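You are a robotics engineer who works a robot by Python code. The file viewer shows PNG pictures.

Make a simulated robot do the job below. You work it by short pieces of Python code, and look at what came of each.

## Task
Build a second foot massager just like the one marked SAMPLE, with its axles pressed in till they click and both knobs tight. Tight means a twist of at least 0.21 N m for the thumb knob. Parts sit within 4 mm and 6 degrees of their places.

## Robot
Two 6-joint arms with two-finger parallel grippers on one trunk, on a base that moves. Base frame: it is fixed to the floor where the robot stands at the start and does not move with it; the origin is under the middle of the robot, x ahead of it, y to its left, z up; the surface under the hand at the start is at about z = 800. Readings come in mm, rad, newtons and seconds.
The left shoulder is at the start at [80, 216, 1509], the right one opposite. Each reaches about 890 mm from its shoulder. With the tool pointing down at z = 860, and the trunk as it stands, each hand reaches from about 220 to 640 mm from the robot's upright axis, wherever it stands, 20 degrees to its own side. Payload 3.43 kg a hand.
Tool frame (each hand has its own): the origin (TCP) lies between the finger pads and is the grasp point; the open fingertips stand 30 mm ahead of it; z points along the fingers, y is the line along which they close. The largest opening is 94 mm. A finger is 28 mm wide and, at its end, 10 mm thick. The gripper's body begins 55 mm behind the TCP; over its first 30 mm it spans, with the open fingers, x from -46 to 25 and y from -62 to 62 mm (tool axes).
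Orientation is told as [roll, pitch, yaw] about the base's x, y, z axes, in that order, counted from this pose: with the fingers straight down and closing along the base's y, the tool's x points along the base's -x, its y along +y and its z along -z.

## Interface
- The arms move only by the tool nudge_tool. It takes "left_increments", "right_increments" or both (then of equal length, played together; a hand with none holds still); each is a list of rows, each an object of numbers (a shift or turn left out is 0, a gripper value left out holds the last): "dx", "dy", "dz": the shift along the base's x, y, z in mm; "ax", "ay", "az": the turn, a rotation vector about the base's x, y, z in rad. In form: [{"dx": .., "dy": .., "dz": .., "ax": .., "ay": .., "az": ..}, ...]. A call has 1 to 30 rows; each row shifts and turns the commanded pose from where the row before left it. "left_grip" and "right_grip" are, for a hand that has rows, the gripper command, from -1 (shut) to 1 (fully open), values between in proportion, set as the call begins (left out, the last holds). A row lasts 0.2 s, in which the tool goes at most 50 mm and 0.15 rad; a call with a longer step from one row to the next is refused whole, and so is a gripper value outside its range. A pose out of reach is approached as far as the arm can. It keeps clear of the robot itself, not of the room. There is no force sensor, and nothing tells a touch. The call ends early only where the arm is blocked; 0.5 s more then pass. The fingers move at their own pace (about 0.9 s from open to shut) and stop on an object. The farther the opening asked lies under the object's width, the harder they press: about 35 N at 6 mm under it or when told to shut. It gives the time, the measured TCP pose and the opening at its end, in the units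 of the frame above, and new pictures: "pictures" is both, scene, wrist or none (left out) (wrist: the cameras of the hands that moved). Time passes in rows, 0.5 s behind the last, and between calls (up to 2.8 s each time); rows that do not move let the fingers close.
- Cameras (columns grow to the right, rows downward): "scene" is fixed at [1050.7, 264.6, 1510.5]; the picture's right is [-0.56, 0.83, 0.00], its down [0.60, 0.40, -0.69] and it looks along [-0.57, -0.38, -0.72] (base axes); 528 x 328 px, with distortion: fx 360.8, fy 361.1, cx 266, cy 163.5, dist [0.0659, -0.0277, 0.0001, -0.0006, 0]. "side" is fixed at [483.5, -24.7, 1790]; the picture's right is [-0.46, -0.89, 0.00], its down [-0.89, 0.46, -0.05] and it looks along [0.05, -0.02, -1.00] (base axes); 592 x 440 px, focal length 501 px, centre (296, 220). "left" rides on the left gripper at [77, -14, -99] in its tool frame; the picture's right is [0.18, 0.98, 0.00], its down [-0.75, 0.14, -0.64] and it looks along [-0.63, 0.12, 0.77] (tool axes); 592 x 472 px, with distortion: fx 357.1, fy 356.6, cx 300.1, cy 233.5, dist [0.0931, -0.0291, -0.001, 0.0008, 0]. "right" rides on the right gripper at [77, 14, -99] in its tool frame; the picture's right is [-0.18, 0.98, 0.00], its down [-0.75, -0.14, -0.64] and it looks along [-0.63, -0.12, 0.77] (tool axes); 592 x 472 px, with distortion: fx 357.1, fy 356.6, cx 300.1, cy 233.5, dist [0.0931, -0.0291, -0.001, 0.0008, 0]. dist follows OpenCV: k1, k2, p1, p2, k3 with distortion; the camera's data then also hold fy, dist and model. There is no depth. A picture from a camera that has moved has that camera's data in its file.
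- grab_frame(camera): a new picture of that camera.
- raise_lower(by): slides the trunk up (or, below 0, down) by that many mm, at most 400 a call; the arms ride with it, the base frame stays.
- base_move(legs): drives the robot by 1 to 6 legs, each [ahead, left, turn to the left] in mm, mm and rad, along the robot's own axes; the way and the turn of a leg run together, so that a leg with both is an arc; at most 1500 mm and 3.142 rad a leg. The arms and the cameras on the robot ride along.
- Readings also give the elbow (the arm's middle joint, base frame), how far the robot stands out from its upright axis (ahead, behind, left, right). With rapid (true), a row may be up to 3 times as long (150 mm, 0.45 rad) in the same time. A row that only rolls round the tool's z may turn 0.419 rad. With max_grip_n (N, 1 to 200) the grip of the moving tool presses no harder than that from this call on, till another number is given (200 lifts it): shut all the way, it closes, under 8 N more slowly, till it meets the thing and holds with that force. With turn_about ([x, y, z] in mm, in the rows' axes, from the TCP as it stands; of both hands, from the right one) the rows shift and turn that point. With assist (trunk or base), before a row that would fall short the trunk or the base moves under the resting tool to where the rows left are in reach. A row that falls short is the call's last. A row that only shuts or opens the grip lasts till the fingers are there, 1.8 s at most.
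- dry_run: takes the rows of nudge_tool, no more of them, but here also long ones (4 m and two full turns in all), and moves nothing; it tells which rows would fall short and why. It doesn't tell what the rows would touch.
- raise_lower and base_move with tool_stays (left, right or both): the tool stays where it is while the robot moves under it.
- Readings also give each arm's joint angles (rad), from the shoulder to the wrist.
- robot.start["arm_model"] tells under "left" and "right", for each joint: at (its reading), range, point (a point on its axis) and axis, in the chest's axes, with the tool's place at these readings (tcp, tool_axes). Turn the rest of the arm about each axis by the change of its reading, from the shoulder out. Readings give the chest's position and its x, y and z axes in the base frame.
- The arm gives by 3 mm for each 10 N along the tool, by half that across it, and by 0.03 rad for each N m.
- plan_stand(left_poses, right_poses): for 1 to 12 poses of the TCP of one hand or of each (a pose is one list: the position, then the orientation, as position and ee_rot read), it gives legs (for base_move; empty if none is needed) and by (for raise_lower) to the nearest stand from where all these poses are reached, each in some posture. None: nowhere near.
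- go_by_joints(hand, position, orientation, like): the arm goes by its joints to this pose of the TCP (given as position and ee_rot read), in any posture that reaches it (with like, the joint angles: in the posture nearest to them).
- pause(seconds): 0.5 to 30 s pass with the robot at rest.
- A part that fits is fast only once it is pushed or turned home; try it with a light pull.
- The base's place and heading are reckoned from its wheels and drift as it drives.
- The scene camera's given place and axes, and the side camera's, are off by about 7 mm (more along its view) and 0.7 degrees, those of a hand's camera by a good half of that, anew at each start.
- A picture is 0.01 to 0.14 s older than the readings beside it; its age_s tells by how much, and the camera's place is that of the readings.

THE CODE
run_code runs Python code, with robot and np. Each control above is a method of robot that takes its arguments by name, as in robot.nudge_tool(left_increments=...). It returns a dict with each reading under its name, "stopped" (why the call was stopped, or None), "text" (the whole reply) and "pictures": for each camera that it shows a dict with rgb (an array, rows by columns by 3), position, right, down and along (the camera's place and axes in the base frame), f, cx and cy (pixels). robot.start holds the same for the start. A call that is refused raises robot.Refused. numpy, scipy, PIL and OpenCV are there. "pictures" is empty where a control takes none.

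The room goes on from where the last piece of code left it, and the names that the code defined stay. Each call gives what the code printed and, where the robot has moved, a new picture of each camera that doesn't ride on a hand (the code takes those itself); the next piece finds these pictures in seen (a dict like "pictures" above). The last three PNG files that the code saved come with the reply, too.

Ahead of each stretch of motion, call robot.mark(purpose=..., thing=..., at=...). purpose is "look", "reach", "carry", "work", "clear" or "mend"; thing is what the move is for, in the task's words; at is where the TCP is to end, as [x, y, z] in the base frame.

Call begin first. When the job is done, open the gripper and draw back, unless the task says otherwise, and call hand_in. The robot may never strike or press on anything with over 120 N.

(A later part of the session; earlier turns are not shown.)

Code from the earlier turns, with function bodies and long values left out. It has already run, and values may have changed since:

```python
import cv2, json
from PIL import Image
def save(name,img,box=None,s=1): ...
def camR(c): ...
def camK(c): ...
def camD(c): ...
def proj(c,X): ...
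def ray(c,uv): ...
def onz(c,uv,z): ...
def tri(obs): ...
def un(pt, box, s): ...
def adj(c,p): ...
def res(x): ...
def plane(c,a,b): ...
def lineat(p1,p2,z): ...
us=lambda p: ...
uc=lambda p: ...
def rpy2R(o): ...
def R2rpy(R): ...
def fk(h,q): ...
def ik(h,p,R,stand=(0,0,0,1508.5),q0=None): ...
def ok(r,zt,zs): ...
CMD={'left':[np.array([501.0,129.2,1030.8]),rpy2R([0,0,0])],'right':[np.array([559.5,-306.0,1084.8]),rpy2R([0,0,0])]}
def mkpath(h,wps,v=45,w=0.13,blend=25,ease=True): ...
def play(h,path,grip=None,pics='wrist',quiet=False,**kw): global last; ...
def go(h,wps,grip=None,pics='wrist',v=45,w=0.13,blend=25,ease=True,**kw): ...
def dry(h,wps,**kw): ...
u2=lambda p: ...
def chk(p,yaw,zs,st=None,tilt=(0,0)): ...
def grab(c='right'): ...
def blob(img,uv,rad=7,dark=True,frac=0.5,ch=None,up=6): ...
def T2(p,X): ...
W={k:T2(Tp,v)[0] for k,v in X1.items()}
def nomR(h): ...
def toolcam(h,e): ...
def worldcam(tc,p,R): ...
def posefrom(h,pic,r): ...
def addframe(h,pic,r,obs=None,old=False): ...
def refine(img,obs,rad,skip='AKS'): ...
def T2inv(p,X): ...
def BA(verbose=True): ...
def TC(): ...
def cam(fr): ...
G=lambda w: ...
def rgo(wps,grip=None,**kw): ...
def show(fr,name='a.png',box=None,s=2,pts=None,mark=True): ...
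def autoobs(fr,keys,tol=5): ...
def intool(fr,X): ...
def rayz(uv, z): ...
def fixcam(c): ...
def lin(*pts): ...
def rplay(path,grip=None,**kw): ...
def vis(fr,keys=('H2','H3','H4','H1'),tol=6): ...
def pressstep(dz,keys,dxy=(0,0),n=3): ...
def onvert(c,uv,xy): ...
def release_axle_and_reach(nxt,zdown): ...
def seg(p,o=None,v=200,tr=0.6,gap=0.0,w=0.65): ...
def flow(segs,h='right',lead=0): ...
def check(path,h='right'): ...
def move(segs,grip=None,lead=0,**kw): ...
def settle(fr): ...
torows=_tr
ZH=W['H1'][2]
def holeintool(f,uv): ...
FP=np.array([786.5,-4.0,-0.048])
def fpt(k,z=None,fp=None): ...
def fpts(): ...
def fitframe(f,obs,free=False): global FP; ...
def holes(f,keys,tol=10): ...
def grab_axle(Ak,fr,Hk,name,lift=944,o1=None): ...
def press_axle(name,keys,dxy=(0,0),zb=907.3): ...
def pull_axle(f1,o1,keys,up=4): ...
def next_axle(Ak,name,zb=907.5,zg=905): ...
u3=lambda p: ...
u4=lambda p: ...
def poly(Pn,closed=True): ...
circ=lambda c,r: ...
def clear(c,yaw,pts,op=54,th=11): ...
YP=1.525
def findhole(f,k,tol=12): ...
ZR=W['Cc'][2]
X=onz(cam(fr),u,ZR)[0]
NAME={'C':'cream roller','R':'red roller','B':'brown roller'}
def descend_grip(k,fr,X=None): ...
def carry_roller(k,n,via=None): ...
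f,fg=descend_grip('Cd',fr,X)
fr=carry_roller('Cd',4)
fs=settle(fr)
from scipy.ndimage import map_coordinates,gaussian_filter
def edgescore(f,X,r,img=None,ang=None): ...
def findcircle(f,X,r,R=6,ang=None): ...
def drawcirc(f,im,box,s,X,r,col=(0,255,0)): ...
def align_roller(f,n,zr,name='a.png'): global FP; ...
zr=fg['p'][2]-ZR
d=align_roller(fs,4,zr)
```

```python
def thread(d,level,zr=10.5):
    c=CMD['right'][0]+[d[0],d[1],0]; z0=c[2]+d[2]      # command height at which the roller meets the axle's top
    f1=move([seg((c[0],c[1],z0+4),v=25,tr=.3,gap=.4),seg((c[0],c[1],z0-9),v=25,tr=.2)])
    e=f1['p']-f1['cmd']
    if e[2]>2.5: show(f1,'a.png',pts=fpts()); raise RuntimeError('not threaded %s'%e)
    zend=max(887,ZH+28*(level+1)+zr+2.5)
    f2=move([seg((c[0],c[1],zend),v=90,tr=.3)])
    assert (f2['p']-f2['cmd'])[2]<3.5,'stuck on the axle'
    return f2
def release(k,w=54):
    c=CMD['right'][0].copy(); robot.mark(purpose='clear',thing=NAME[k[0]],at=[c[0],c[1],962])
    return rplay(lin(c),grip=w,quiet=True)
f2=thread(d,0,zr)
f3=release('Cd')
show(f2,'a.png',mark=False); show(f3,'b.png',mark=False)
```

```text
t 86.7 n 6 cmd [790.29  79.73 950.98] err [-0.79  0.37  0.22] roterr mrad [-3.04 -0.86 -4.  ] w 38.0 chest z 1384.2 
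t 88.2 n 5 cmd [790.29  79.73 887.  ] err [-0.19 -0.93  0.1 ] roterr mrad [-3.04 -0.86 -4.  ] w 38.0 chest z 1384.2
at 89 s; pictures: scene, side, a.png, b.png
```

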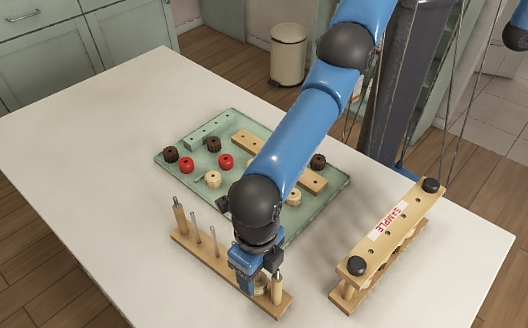

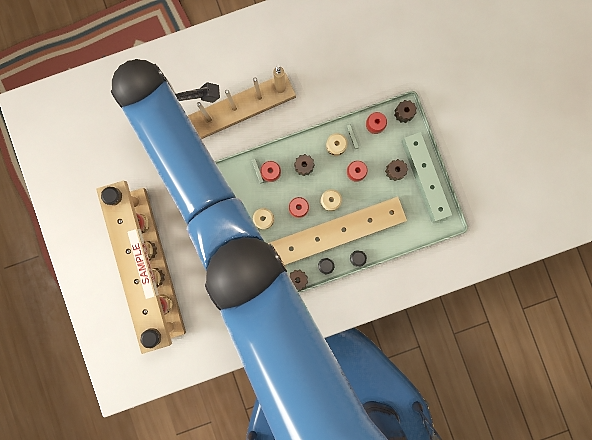

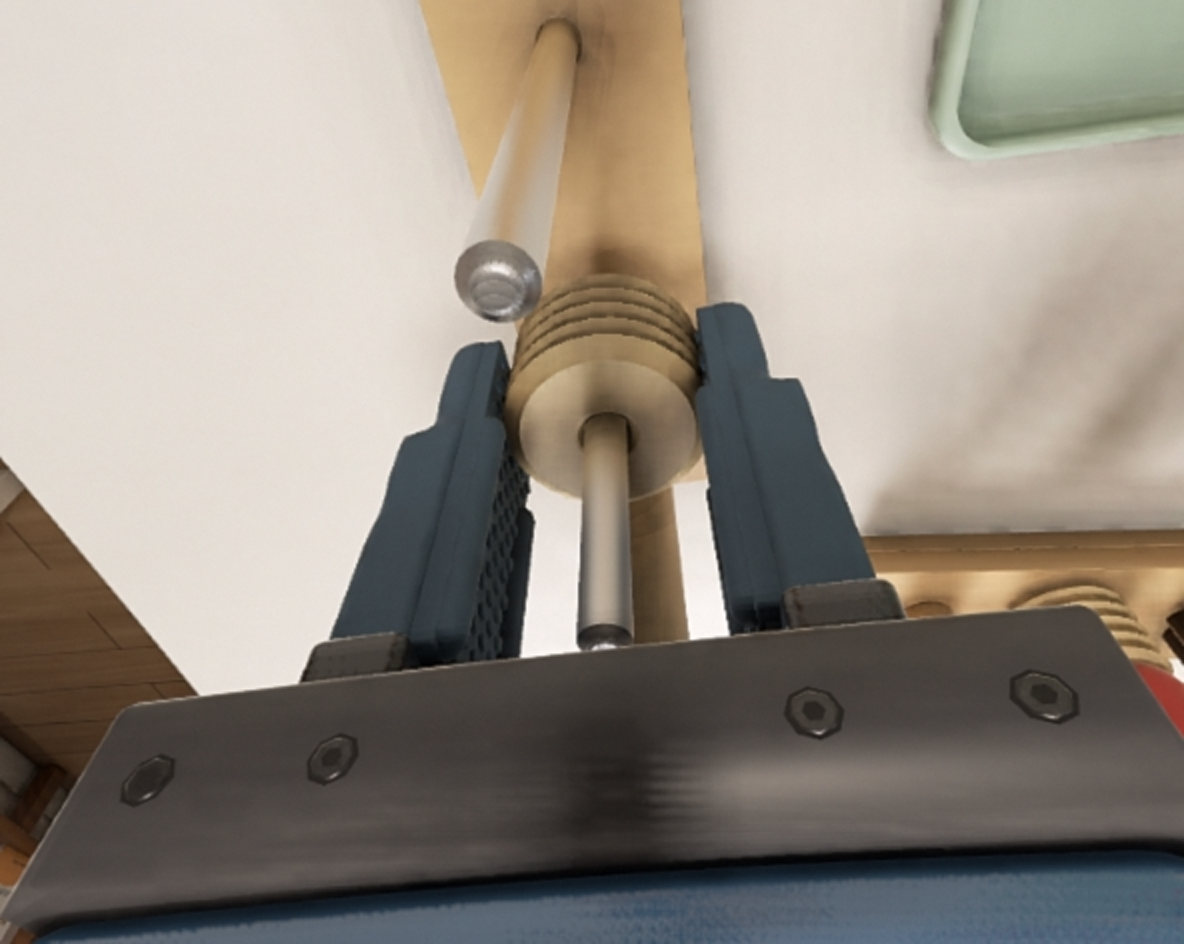

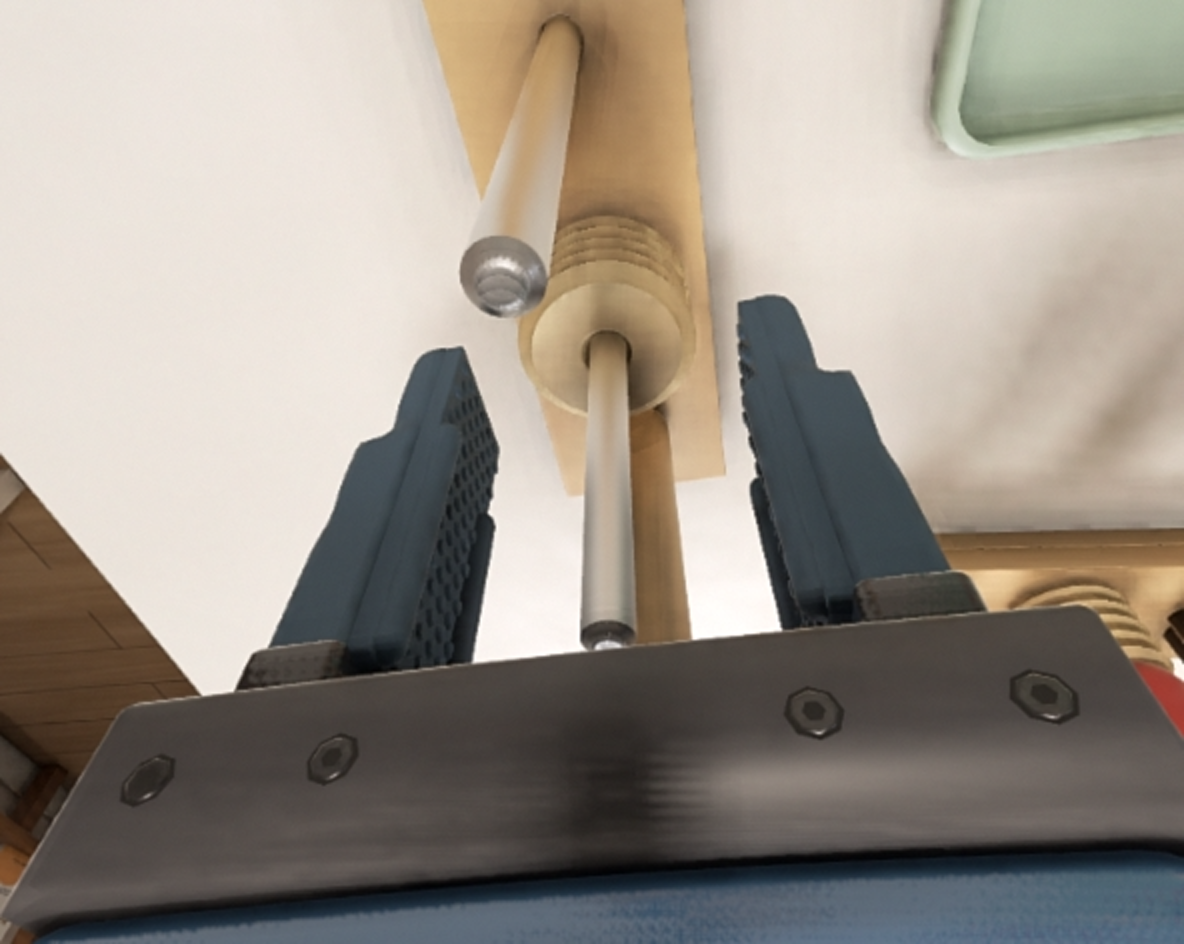

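```python
def refit_low(f,n):
    global FP
    nb='T%d'%(n-1) if n>1 else 'S1'; X=fpt(nb); X[2]-=1.8 if n>1 else 0.8
    Y,s_=findcircle(f,X,4.0,R=4); 
    if s_>6: FP=FP+np.r_[(Y-X)[:2],0]
    print('frame after release',(Y-X)[:2],round(s_,1))
refit_low(f3,4)
print('roller top',onvert(cam(f3),u2((607,349)),fpt('H4')))
def hover(k,yaw,w=None):
    c=CMD['right'][0].copy(); X=W[k]
    robot.mark(purpose='reach',thing=NAME[k[0]],at=[X[0],X[1],844])
    sg=[seg((c[0],c[1],966),v=150,tr=.4,gap=0.35),seg((c[0]-62,c[1]+2,966),v=190,tr=.5,gap=0.05),seg((X[0],X[1],878),(0,0,yaw),v=190,tr=.6,w=.7)]
    f=move(sg,grip=w); u=findhole(f,k)
    im=show(f,None,(150,40,450,300),3)
    if u is not None: 
        Y=onz(cam(f),u,ZR)[0]; drawcirc(f,im,(150,40),3,Y,5.3,(255,0,255)); print('seen',Y,'shift',Y-X)
    Image.fromarray(im).save('c.png')
    return f,(None if u is None else Y)
fr,Y=hover('Rd',1.42)
```

```text
frame after release [-1.65 -0.6 ] 9.4
roller top [790.13  80.14 843.97]
t 92.6 n 13 cmd [641.5  -36.98 878.  ] err [ 1.2  -0.72 -1.5 ] roterr mrad [4.55 3.36 3.01] w 53.8 chest z 1384.2 
seen [640.9  -35.56 833.46] shift [-0.61  1.42  0.03]
at 93 s; pictures: scene, side, c.png
```

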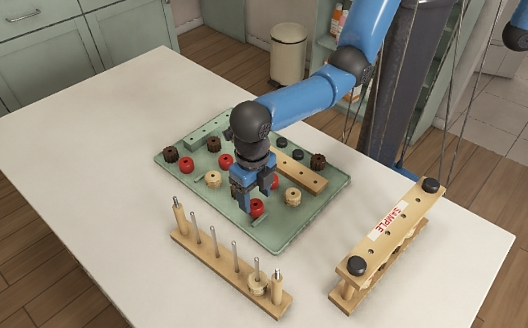

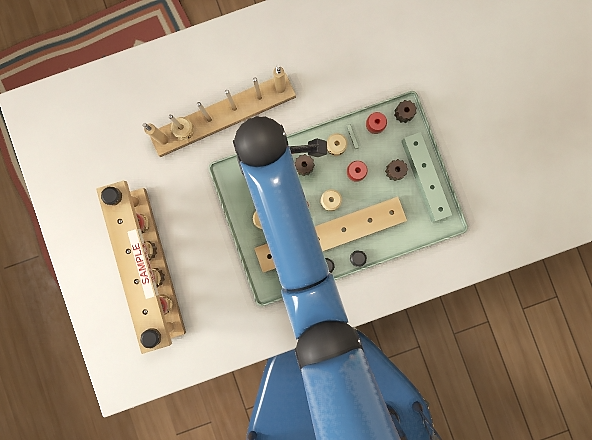

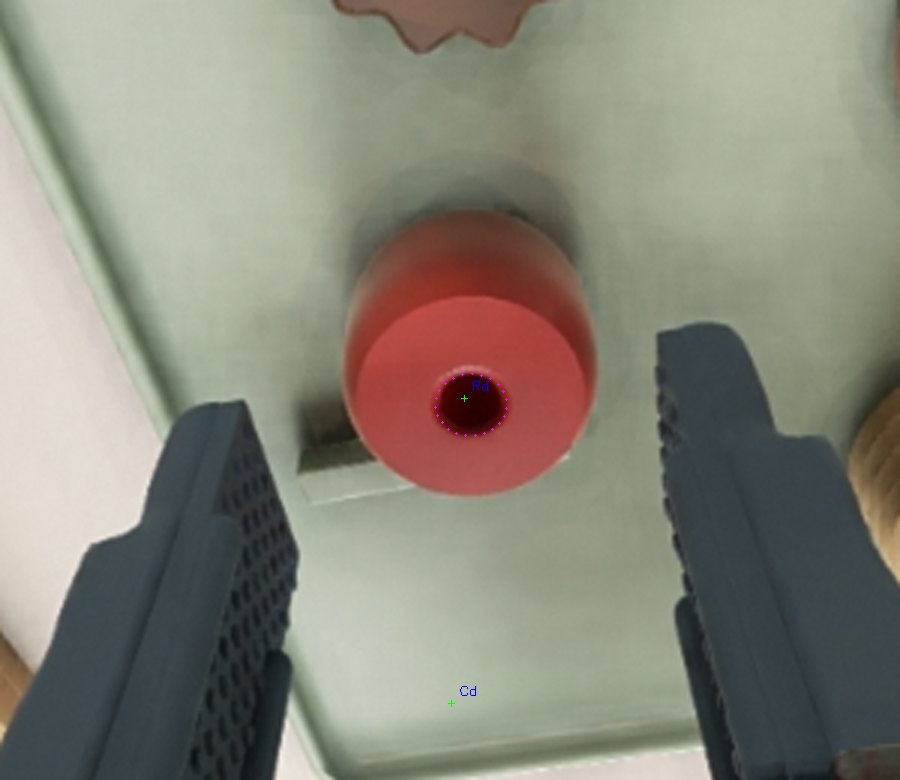

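```python
def fetch(k,n,fr,Y,via=None):
    f,fg=descend_grip(k,fr,Y)
    assert 35<fg['w']<43,fg['w']
    zr=fg['p'][2]-ZR
    f2=carry_roller(k,n,via)
    d=align_roller(f2,n,zr)
    return f2,d,zr
fr,d,zr=fetch('Rd',4,fr,Y)
```

```text
roller seen at [640.9  -35.56 833.46] shift [-0.61  1.42  0.03]
t 95.4 n 1 cmd [640.39 -35.76 845.09] err [1.01 0.66 0.41] roterr mrad [-1.98  0.3   3.  ] w 38.0 chest z 1384.2 
t 98.6 n 14 cmd [790.17  80.13 970.  ] err [ 1.53  0.87 -1.  ] roterr mrad [1.13 2.95 5.  ] w 38.0 chest z 1384.2 
frame shift [ 0.   -0.15] score 6.9 bore in tool [ 0.75 -0.2  12.32] size [ 9.1 11.3] need [-1.78 -0.73 -4.86]
at 99 s; pictures: scene, side, a.png
```

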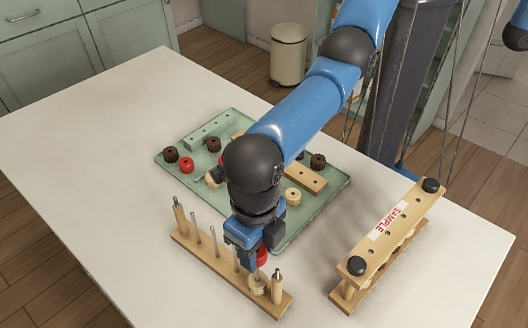

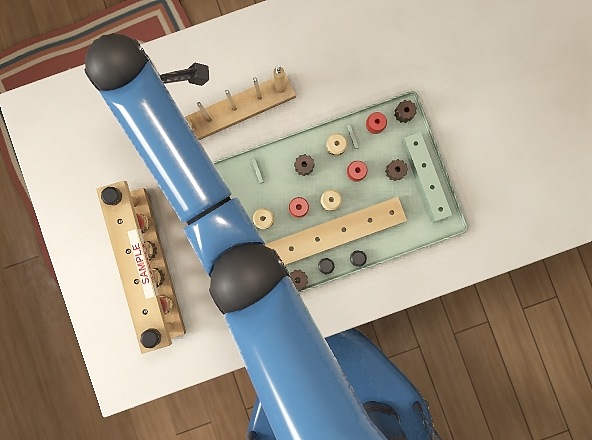

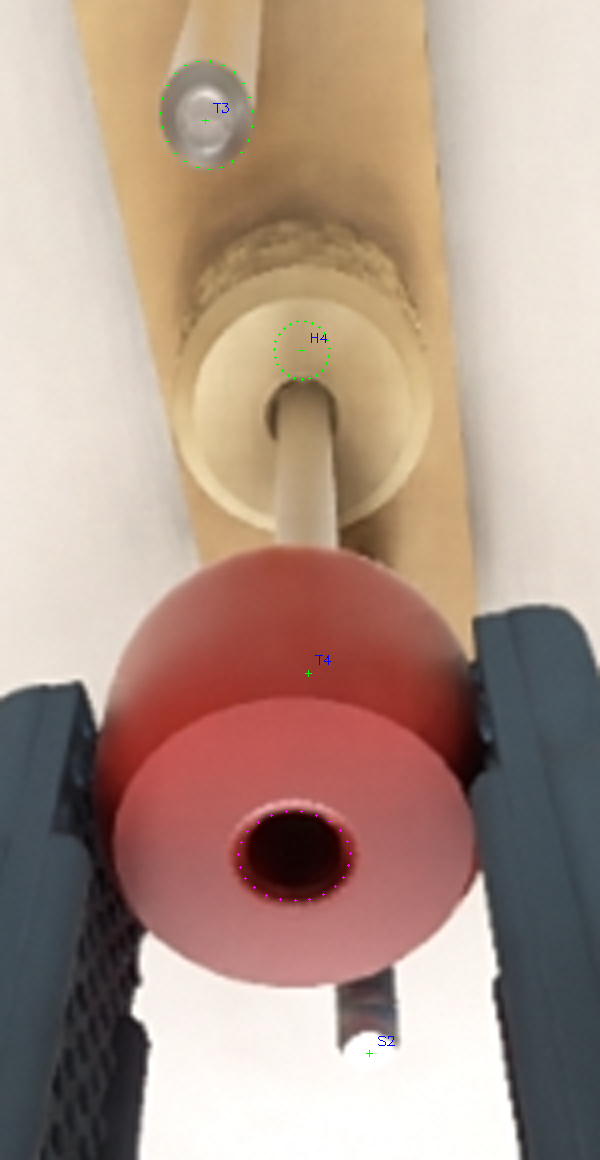

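```python
def hover(k,yaw,w=None,X=None,zh=878):
    c=CMD['right'][0].copy(); X=W[k] if X is None else X
    robot.mark(purpose='reach',thing=NAME.get(k[0],k),at=[X[0],X[1],844])
    p1=np.array([c[0]-62,c[1]+2,966]); p3=np.array([X[0],X[1],zh]); L=np.linalg.norm((p3-p1)[:2])
    sg=[seg((c[0],c[1],966),v=150,tr=.4,gap=0.35),seg(p1,v=190,tr=.5,gap=0.05)]
    if L>200:
        a=110/L; p2=p1+(p3-p1)*a; p2[2]=915; sg+=[seg(p2,(0,0,YP+(yaw-YP)*a),v=190,tr=.6,w=.7)]
    sg+=[seg(p3,(0,0,yaw),v=190,tr=.6,w=.7)]
    f=move(sg,grip=w); u=findhole(f,k)
    im=show(f,None,(150,40,450,300),3)
    if u is not None: 
        Y=onz(cam(f),u,ZR)[0]; drawcirc(f,im,(150,40),3,Y,5.3,(255,0,255)); print('seen',Y,'shift',Y-X)
    Image.fromarray(im).save('c.png')
    return f,(None if u is None else Y)
def put(k,n,level,d,zr,w=54):
    f2=thread(d,level,zr); f3=release(k,w); refit_low(f3,n)
    show(f3,'b.png',(180,0,430,330),2.5,mark=False); return f3
f3=put('Rd',4,1,d,zr)
fr,Y=hover('Bd',-0.1)
```

```text
t 99.8 n 5 cmd [788.38  79.4  956.14] err [1.12 0.3  0.36] roterr mrad [1.13 2.95 5.  ] w 38.0 chest z 1384.2 
t 101.3 n 6 cmd [788.38  79.4  887.61] err [ 0.22  0.8  -0.61] roterr mrad [1.09 1.95 5.  ] w 38.0 chest z 1384.3 
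frame after release [-0.15 -0.45] 9.3
Traceback (most recent call last):
  File "code65", line 20, in <module>
    fr,Y=hover('Bd',-0.1)
         ~~~~~^^^^^^^^^^^
  File "code65", line 10, in hover
    f=move(sg,grip=w); u=findhole(f,k)
  File "code38", line 25, in move
    def move(segs,grip=None,lead=0,**kw): return rplay(check(flow(segs,lead=lead)),grip,**kw)
                                                       ~~~~~^^^^^^^^^^^^^^^^^^^^^^
  File "code38", line 23, in check
    assert len(rows)<=30 and mx<=50 and txt.startswith('every row'),(len(rows),mx,ma,txt)
           ^^^^^^^^^^^^^^^^^^^^^^^^^^^^^^^^^^^^^^^^^^^^^^^^^^^^^^^^
AssertionError: (20, np.float64(28.392017341525957), np.float64(0.13774260624609888), "right hand would fall short: row 18, 19, 20 (row 18: the arm would meet the robot's body; short by 7.0 mm and 0.035 rad; no clear posture reaches the last pose from here; it does with the base 71.0 mm ahead and 71.0 to the left; it does with the tool turned by [-0.524, 0.052, 0.0] rad about the base axes; with assist the robot looks for a place from which the rows are in reach)")
at 102 s; pictures: scene, side, b.png
```

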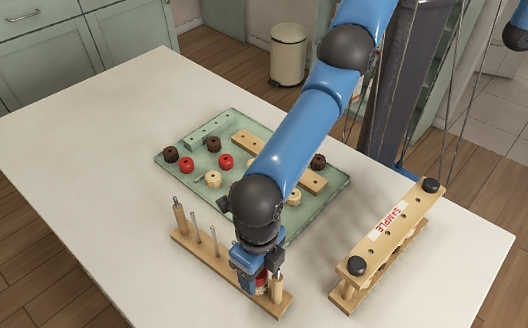

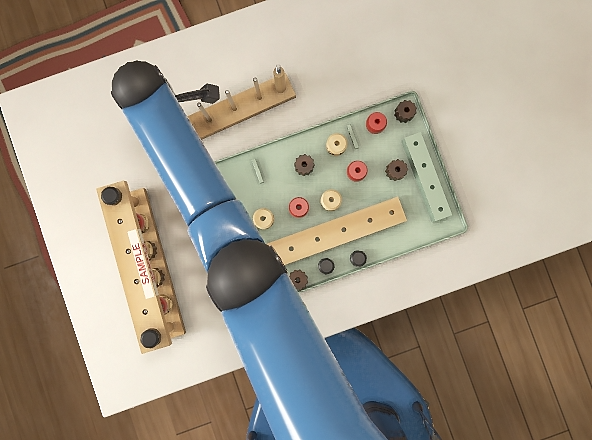

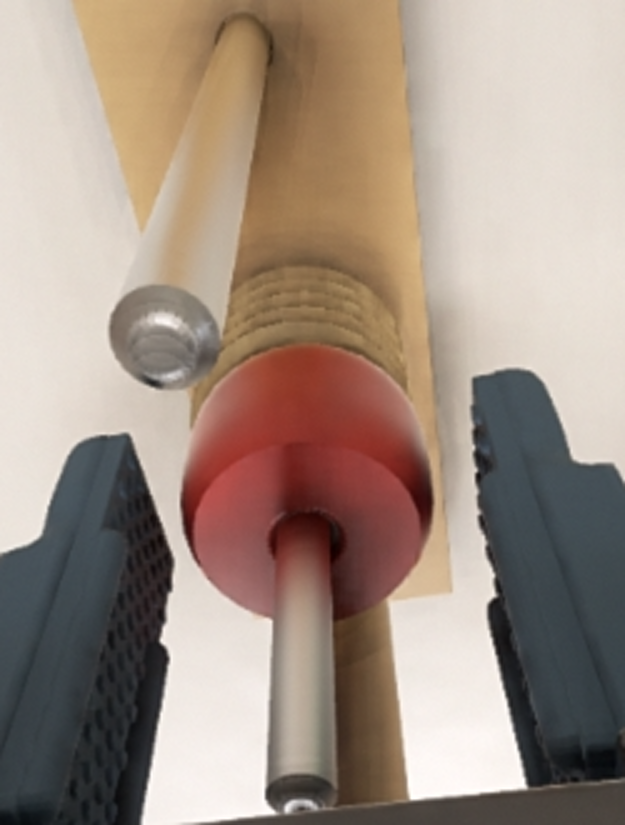

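```python
def dryto(*poses):
    path=[(np.array([728,82,966.]),rpy2R([0,0,YP])),(np.array([600,0,900.]),rpy2R([0,0,0.7]))]+[(np.array(p,float),rpy2R(o) if np.ndim(o)==1 else o) for p,o in poses]
    return robot.dry_run(right_increments=torows('right',path))['text'][:330]
for n,p,y in [('Bd',(430,10,844),-.1),('Bd',(430,10,865),-.1),('Bd',(450,10,878),-.1),('Bd',(465,10,878),-.1),('K2',(428,-50,840),0),('K2',(428,-50,870),0),('K1',(413,-114,840),0),('K1',(413,-114,870),0),('rail',(479,-85,840),1.45),('rail',(479,-85,890),1.45)]:
    print(n,p,dryto((p,(0,0,y))),chk(p,y,1383,st=np.array([-27,117,0.8284]))[2])
for t in (0.1,0.2,0.3):
    print(t,dryto(((430,10,844),(0,t,-.1))),'|',dryto(((430,10,875),(0,t,-.1))))
```

```text
Bd (430, 10, 844) right hand would fall short: row 3 (row 3: the arm would meet the robot's body; short by 30.0 mm and 0.122 rad; no clear posture reaches the last pose from here; it does with the base 71.0 mm ahead and 71.0 to the left; it does with the tool turned by [-0.157, 0.209, 0.0] rad about the base axes; with assist the robot looks for  [ 112.   36. 1026.]
Bd (430, 10, 865) right hand would fall short: row 3 (row 3: the arm would meet the robot's body; short by 27.0 mm and 0.122 rad; no clear posture reaches the last pose from here; it does with the base 71.0 mm ahead and 71.0 to the left; it does with the tool turned by [-0.524, 0.052, 0.0] rad about the base axes; with assist the robot looks for  [ 114.   36. 1026.]
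Bd (450, 10, 878) right hand would fall short: row 3 (row 3: the arm would meet the robot's body; short by 3.0 mm and 0.017 rad; no clear posture reaches the last pose from here; it does with the base 71.0 mm ahead and 71.0 to the left; it does with the tool turned by [-0.262, 0.017, 0.0] rad about the base axes; with assist the robot looks for a [ 137.   34. 1022.]
Bd (465, 10, 878) every row is in reach [ 152.   32. 1020.]
K2 (428, -50, 840) right hand would fall short: row 3 (row 3: the arm would meet the robot's body; short by 24.0 mm and 0.087 rad; no clear posture reaches the last pose from here; it does with the base 71.0 mm ahead and 71.0 to the left; it does with the tool turned by [-0.192, 0.192, 0.0] rad about the base axes; with assist the robot looks for  [ 125.   50. 1024.]
K2 (428, -50, 870) right hand would fall short: row 3 (row 3: the arm would meet the robot's body; short by 19.0 mm and 0.07 rad; no clear posture reaches the last pose from here; it does with the base 71.0 mm ahead and 71.0 to the left; it does with the tool turned by [-0.192, 0.192, 0.0] rad about the base axes; with assist the robot looks for a [ 128.   49. 1024.]
K1 (413, -114, 840) every row is in reach [ 144.   57. 1022.]
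K1 (413, -114, 870) every row is in reach [ 147.   55. 1022.]
rail (479, -85, 840) every row is in reach [ 182.   31. 1019.]
rail (479, -85, 890) every row is in reach [ 190.   28. 1019.]
0.1 right hand would fall short: row 3 (row 3: the arm would meet the robot's body; short by 10.0 mm and 0.052 rad; no clear posture reaches the last pose from here; it does with the base 71.0 mm ahead and 71.0 to the left; it does with the tool turned by [-0.262, 0.017, 0.017] rad about the base axes; with assist the robot looks fo | right hand would fall short: row 3 (row 3: the arm would meet the robot's body; short by 5.0 mm and 0.017 rad; no clear posture reaches the last pose from here; it does with the base 71.0 mm ahead and 71.0 to the left; it does with the tool turned by [-0.262, 0.017, 0.017] rad about the base axes; with assist the robot looks for
0.2 every row is in reach | right hand would fall short: row 3 (row 3: joint 5 at its end (1 is at the shoulder); short by 76.0 mm and 0.367 rad; the last pose is in reach with the trunk moved by 50.0 mm; with assist the robot looks for a place from which the rows are in reach)
0.3 right hand would fall short: row 3 (row 3: joint 5 at its end (1 is at the shoulder); short by 70.0 mm and 0.332 rad; the last pose is in reach with the trunk moved by 50.0 mm; with assist the robot looks for a place from which the rows are in reach) | right hand would fall short: row 3 (row 3: joint 5 at its end (1 is at the shoulder); short by 105.0 mm and 0.524 rad; the last pose is in reach with the trunk moved by 50.0 mm; with assist the robot looks for a place from which the rows are in reach)
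at 102 s; pictures: scene, side
```

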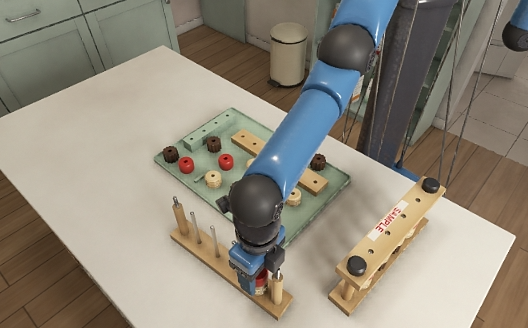

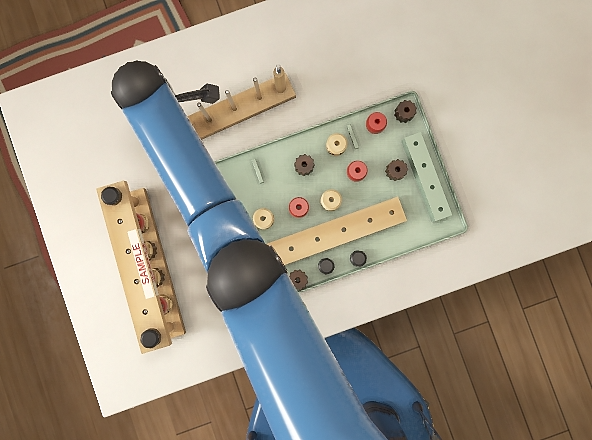

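```python
yb=-0.1
print(dryto(((460,8,874),(0,.08,yb)),((448,9,862),(0,.14,yb)),((434,10,844),(0,.19,yb)),((435,10,855),(0,.17,yb)),((438,10,868),(0,.14,yb)),((480,10,880),(0,.05,yb))))
k='Bd'; X=W[k]; c=CMD['right'][0].copy()
robot.mark(purpose='reach',thing='brown roller',at=[X[0]+4,X[1],844])
sg=[seg((c[0],c[1],966),v=150,tr=.4,gap=0.35),seg((c[0]-62,c[1]+2,966),v=190,tr=.5,gap=0.05),seg((620,55,915),(0,0,0.9),v=190,tr=.6,w=.7),seg((460,8,874),(0,.08,yb),v=190,tr=.6,w=.7)]
fr=move(sg)
u=findhole(fr,k); Y=onz(cam(fr),u,ZR)[0]; print(Y,Y-X)
show(fr,'a.png')
```

```text
every row is in reach
t 106.4 n 20 cmd [460.   8. 874.] err [ 1.2  0.6 -1. ] roterr mrad [-0.  0. -0.] w 53.5 chest z 1384.2 
[429.79  11.59 833.46] [ 0.29  1.23 -0.  ]
at 106 s; pictures: scene, side, a.png
```

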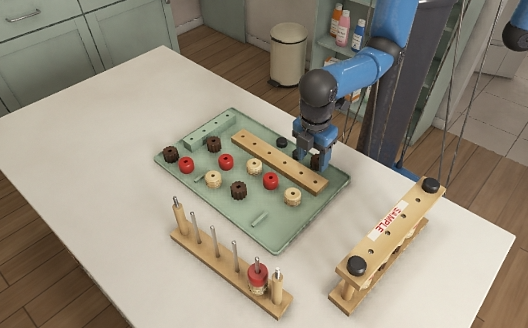

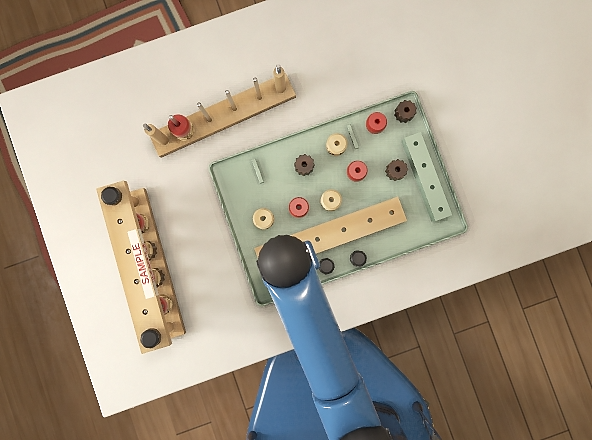

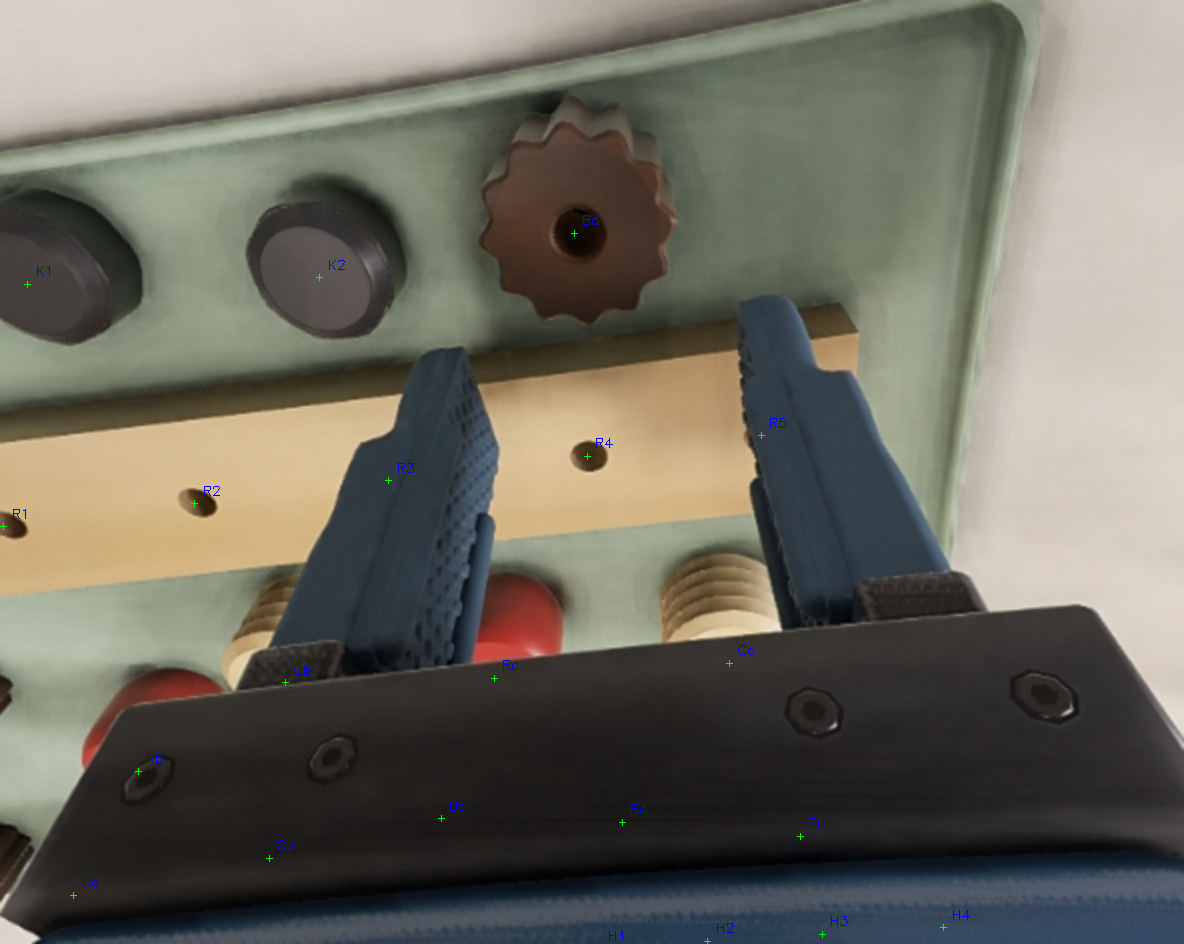

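```python
autoobs(fr,['Bd','R2','R4']); fr['obs'].update(K2=np.array(u2((317,281))))
BA(); print(W['K2'],W['Bd'])
Y=W['Bd']; e=fr['p']-fr['cmd']; print(e); e[2]=-1
TB=0.19
tg=np.array([Y[0]+4.2,Y[1]-0.4,844])-e
f=move([seg((tg[0]+10,tg[1]-1,860),(0,.145,yb),v=70,tr=.3),seg(tg,(0,TB,yb),v=60,tr=.3)])
assert f['p'][2]<847
fg=rplay(lin(tg),grip=0)
show(fg,'b.png',(150,60,450,300),3)
b=blob(fg['rgb'],proj(cam(fg),Y)[0],22,frac=.7); b=blob(fg['rgb'],b[0],20,frac=.7)
Bw=onz(cam(fg),b[0],ZR)[0]; Bt=intool(fg,Bw); ax_t=fg['R'].T@[0,0,-1]; print(Bw,Bt,ax_t,fg['w'])
```

```text
Bd [ 3.2 -0.1] [ 9.9 10.7]; R2 [ 2.7 -0.4] [6.9 9.8]; R4 [ 1.1 -0. ] [8.  9.3]; 
rms 0.46 right mount [ 3.98  0.05  2.42  5.69  1.81 -4.18] sd [0.34 0.18 1.18 1.02 1.57 0.93] g [ 13.46  29.34  23.76 -62.84  39.11  21.48   0.08]
outliers []
[428.48 -51.4  819.07] [429.62  10.96 833.11]
[-0.21  0.97 -0.54]
t 107.7 n 5 cmd [434.04   9.59 845.  ] err [ 0.66 -0.59 -1.6 ] roterr mrad [0.2  1.99 1.  ] w 53.5 chest z 1384.2 
t 108.9 n 1 cmd [434.04   9.59 845.  ] err [ 0.66 -0.39 -1.8 ] roterr mrad [0.2  1.99 1.  ] w 38.8 chest z 1384.2 
[428.91  11.04 833.46] [ 3.16 -0.01 10.67] [-0.19 -0.    0.98] 38.8
at 109 s; pictures: scene, side, b.png
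```

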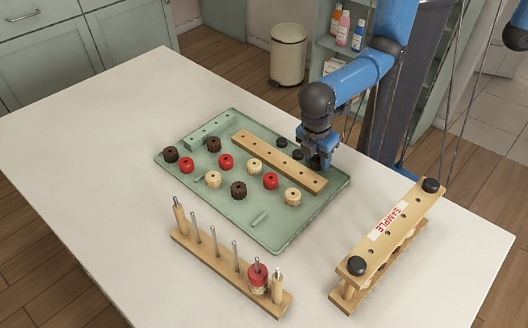

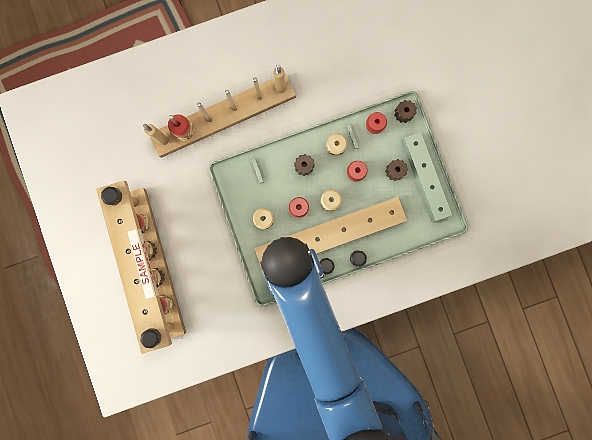

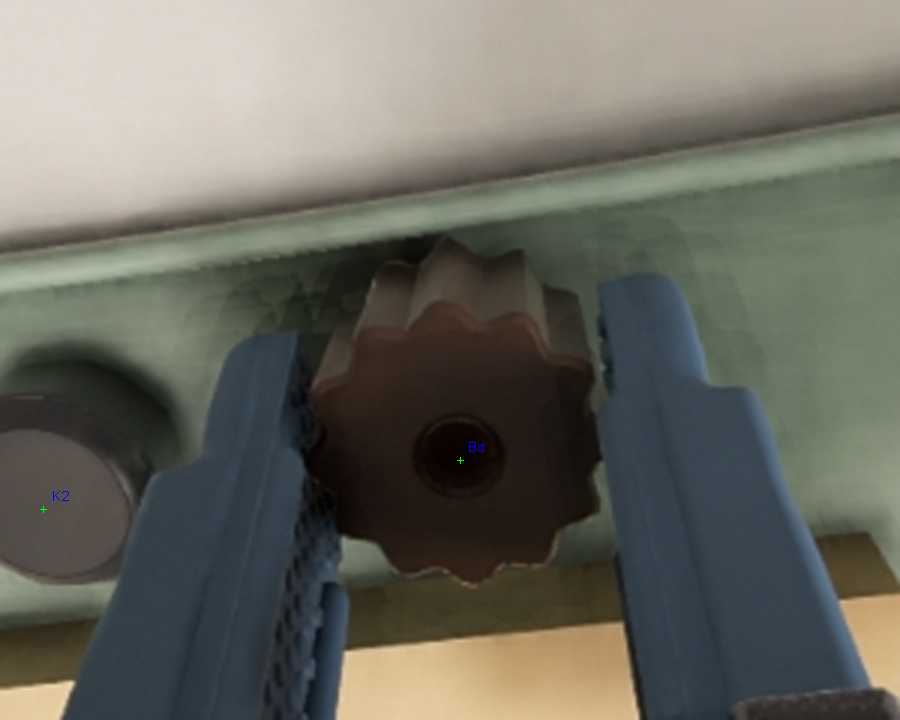

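```python
def align_roller(f,n,zr,name='a.png',axt=(0,0,1),x0=0):
    global FP
    nb='T%d'%(n-1) if n>1 else 'S1'; X=fpt(nb); X[2]-=1.8 if n>1 else 0.8
    Y,sc_=findcircle(f,X,4.0); FP=FP+np.r_[(Y-X)[:2],0]
    B0=f['p']+f['R']@[x0,0,zr]; u=proj(cam(f),B0)[0]; b=blob(f['rgb'],u,22,frac=.7); b=blob(f['rgb'],b[0],20,frac=.7)
    Bt=rayz(b[0],zr); B=f['p']+f['R']@(Bt+28*np.array(axt)); T=fpt('T%d'%n)
    print('frame shift',(Y-X)[:2],'score',round(sc_,1),'bore in tool',Bt,'size',(np.array(b[1][:2])*138/357).round(1),'need',(T-B))
    box=(230,0,380,290); im=show(f,None,box,4,pts=fpts()); drawcirc(f,im,box,4,Y,4); drawcirc(f,im,box,4,f['p']+f['R']@Bt,5.3,(255,0,255)); Image.fromarray(im).save(name)
    return T-B
c=CMD['right'][0].copy(); T=fpt('T4'); Rp=rpy2R((0,TB,YP)); off=Rp@(Bt+28*ax_t); tg=T-off+[0,0,8]; print(tg)
robot.mark(purpose='carry',thing='brown roller',at=[tg[0],tg[1],912])
sg=[seg((c[0]+3,c[1],870),(0,.135,yb),v=70,tr=.4,gap=.6),seg((485,12,890),(0,.06,0.1),v=120,tr=.5),seg((610,45,910),(0,.1,0.8),v=190,tr=.6,w=.7),seg((tg[0]-65,tg[1]+3,976),(0,TB,YP),v=190,tr=.6,gap=0.45,w=.7),seg(tg,v=130,tr=.6)]
fr=move(sg)
d=align_roller(fr,4,Bt[2],axt=ax_t,x0=Bt[0])
```

```text
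[790.23  84.62 969.28]
t 114.0 n 23 cmd [790.23  84.62 969.28] err [ 1.87 -1.62 -0.58] roterr mrad [-0.04 -0.98  0.19] w 38.8 chest z 1384.2 
frame shift [-0.45 -0.75] score 8.0 bore in tool [ 2.59  0.03 10.67] size [10.1 11.8] need [-1.59 -1.06 -7.25]
at 114 s; pictures: scene, side, a.png
```

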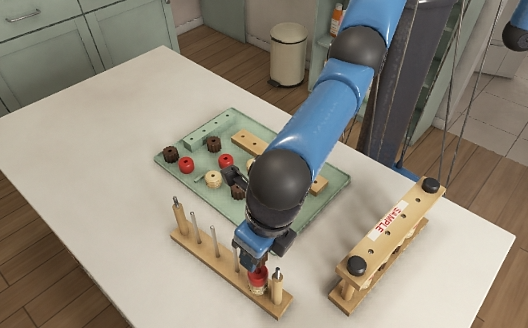

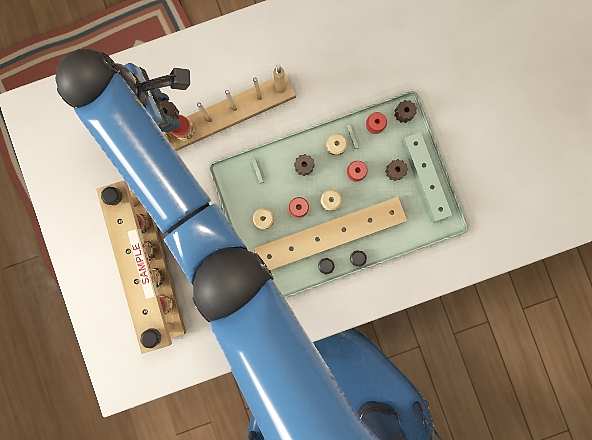

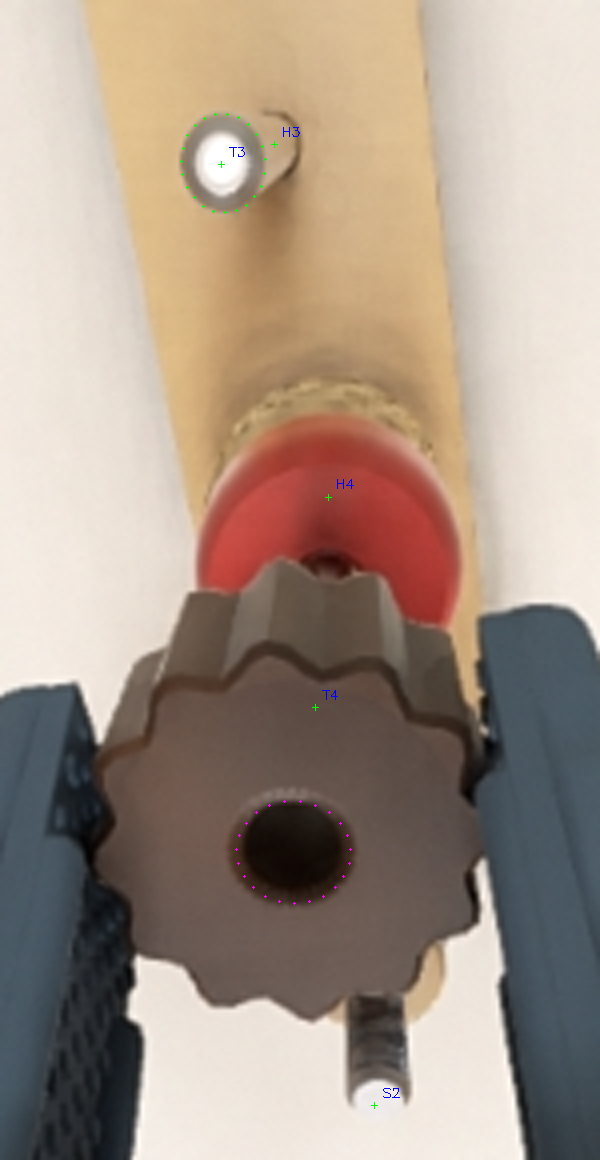

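```python
d[1]+=0.5
f3=put('Bd',4,2,d,10.0)
fr,Y=hover('Bc',1.52)
```

```text
t 115.3 n 5 cmd [788.64  84.06 953.03] err [ 0.06  1.04 -2.03] roterr mrad [ 2.   -0.09 -1.  ] w 38.8 chest z 1384.2 
t 116.5 n 4 cmd [788.64  84.06 913.29] err [ 0.06 -1.06  2.11] roterr mrad [ 1.86 -3.04 -1.44] w 38.8 chest z 1385.1 
frame after release [ 0.   -0.15] 9.0
t 120.5 n 14 cmd [ 622.83 -100.79  878.  ] err [-0.43  0.49 -0.6 ] roterr mrad [-0.79  4.05 -2.  ] w 53.8 chest z 1384.1 
seen [621.76 -99.01 833.46] shift [-1.07  1.78  0.34]
at 121 s; pictures: scene, side, b.png, c.png
```

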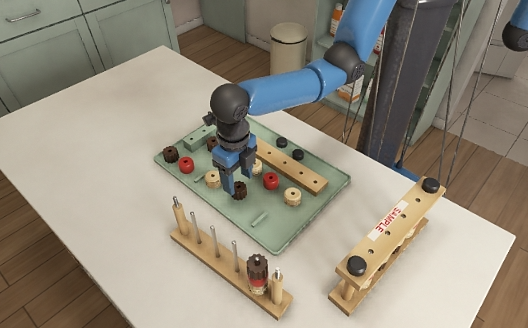

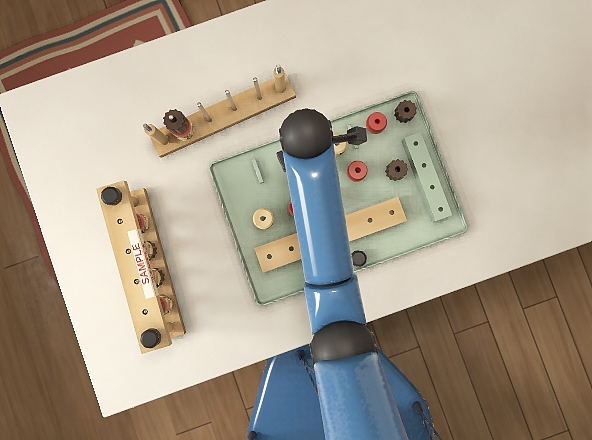

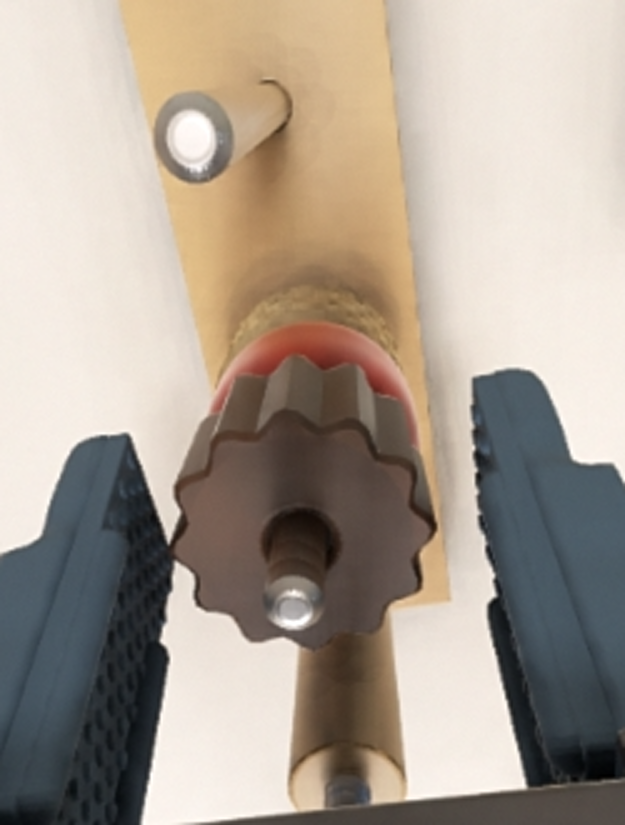

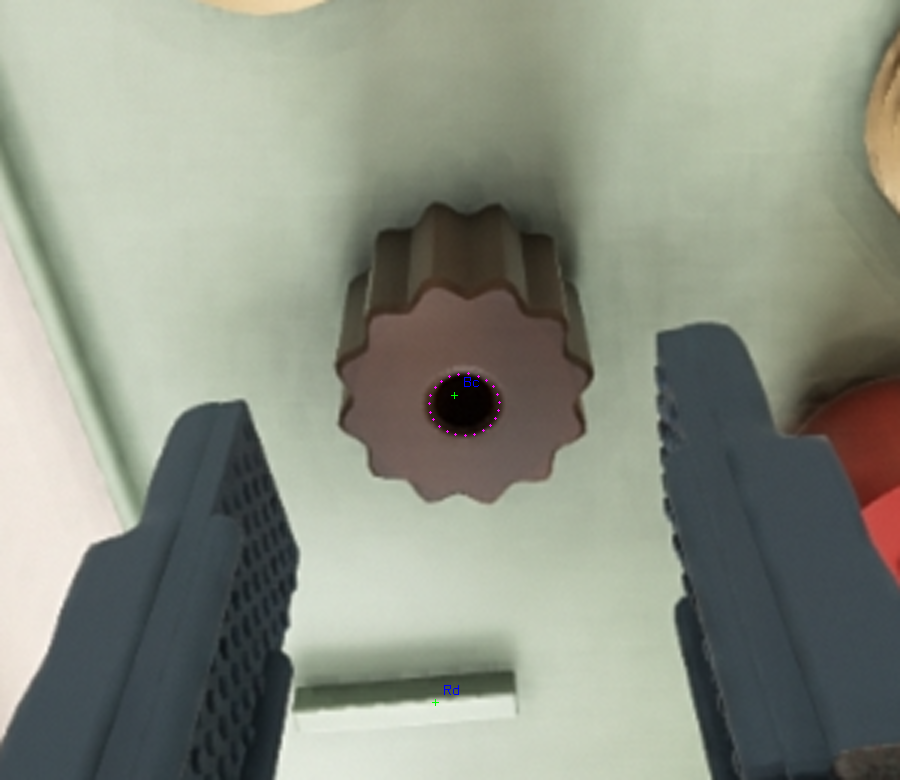

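```python
def thread(d,level,zr=10.5):
    c=CMD['right'][0]+[d[0],d[1],0]; z0=c[2]+d[2]+1.5
    f1=move([seg((c[0],c[1],z0+3.5),v=25,tr=.3,gap=.4),seg((c[0],c[1],z0-10),v=25,tr=.2)])
    e=f1['p']-f1['cmd']
    if e[2]>2.5: show(f1,'a.png',pts=fpts()); raise RuntimeError('not threaded %s'%e)
    zend=max(887,ZH+29.6*(level+1)+zr+1.5)
    f2=move([seg((c[0],c[1],zend),v=90,tr=.3)])
    assert (f2['p']-f2['cmd'])[2]<3.5,'stuck on the axle'
    return f2
def carry_roller(k,n,via=None):
    c=CMD['right'][0].copy(); T=fpt('T%d'%n)
    robot.mark(purpose='carry',thing=NAME[k[0]],at=[T[0],T[1],890])
    sg=[seg((c[0],c[1],892),v=140,tr=.4,gap=0.3)]
    if via is not None: sg+=via
    sg+=[seg((T[0]-65,T[1]+3,977),(0,0,YP),v=190,tr=.6,gap=0.45,w=.7),seg((T[0]-1,T[1]-.5,972),v=130,tr=.6)]
    return move(sg)
fr,d,zr=fetch('Bc',3,fr,Y)
```

```text
roller seen at [621.76 -99.01 833.46] shift [-1.07  1.78  0.34]
t 122.9 n 1 cmd [622.74 -99.48 844.96] err [ 1.56 -0.72 -2.66] roterr mrad [-1.79  4.1  -2.  ] w 38.9 chest z 1384.1 
t 126.0 n 14 cmd [786.07  24.19 972.  ] err [0.23 0.41 0.6 ] roterr mrad [-1.7   6.09 -7.01] w 38.9 chest z 1384.1 
frame shift [0.   1.95] score 7.7 bore in tool [ 0.28 -0.23  9.83] size [ 9.2 12.1] need [  0.11   1.93 -11.57]
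at 126 s; pictures: scene, side, a.png
```

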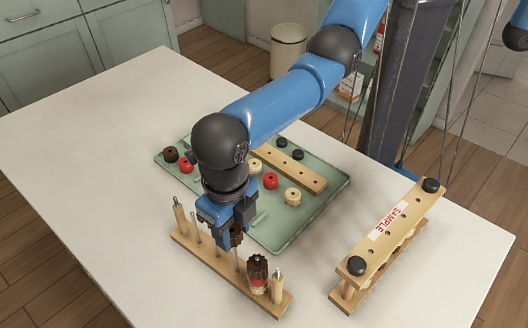

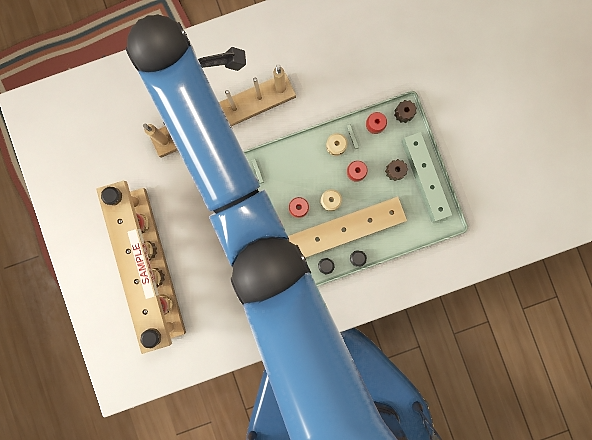

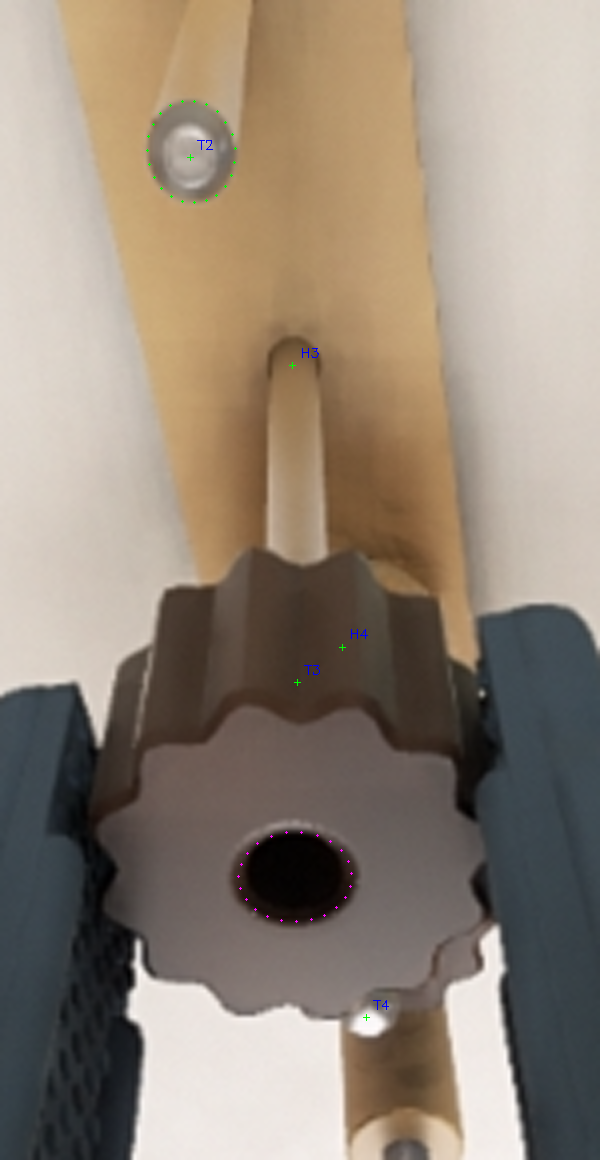

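```python
d[1]+=0.3
f3=put('Bc',3,0,d,zr)
fr,Y=hover('Cc',1.47)
```

```text
t 127.5 n 6 cmd [786.18  26.42 951.93] err [ 1.12  0.78 -0.03] roterr mrad [-1.7   6.09 -7.01] w 38.9 chest z 1384.1 
t 128.9 n 5 cmd [786.18  26.42 887.  ] err [ 1.92  1.08 -2.2 ] roterr mrad [-1.7   6.09 -7.01] w 38.9 chest z 1384.1 
frame after release [ 0.3  -0.75] 8.9
t 132.6 n 13 cmd [564.6  17.2 878. ] err [ 1.4 -0.9 -1.8] roterr mrad [ 1.79 -2.19  2.  ] w 53.6 chest z 1384.1 
seen [564.21  17.46 833.46] shift [-0.39  0.25  0.34]
at 133 s; pictures: scene, side, b.png, c.png
```

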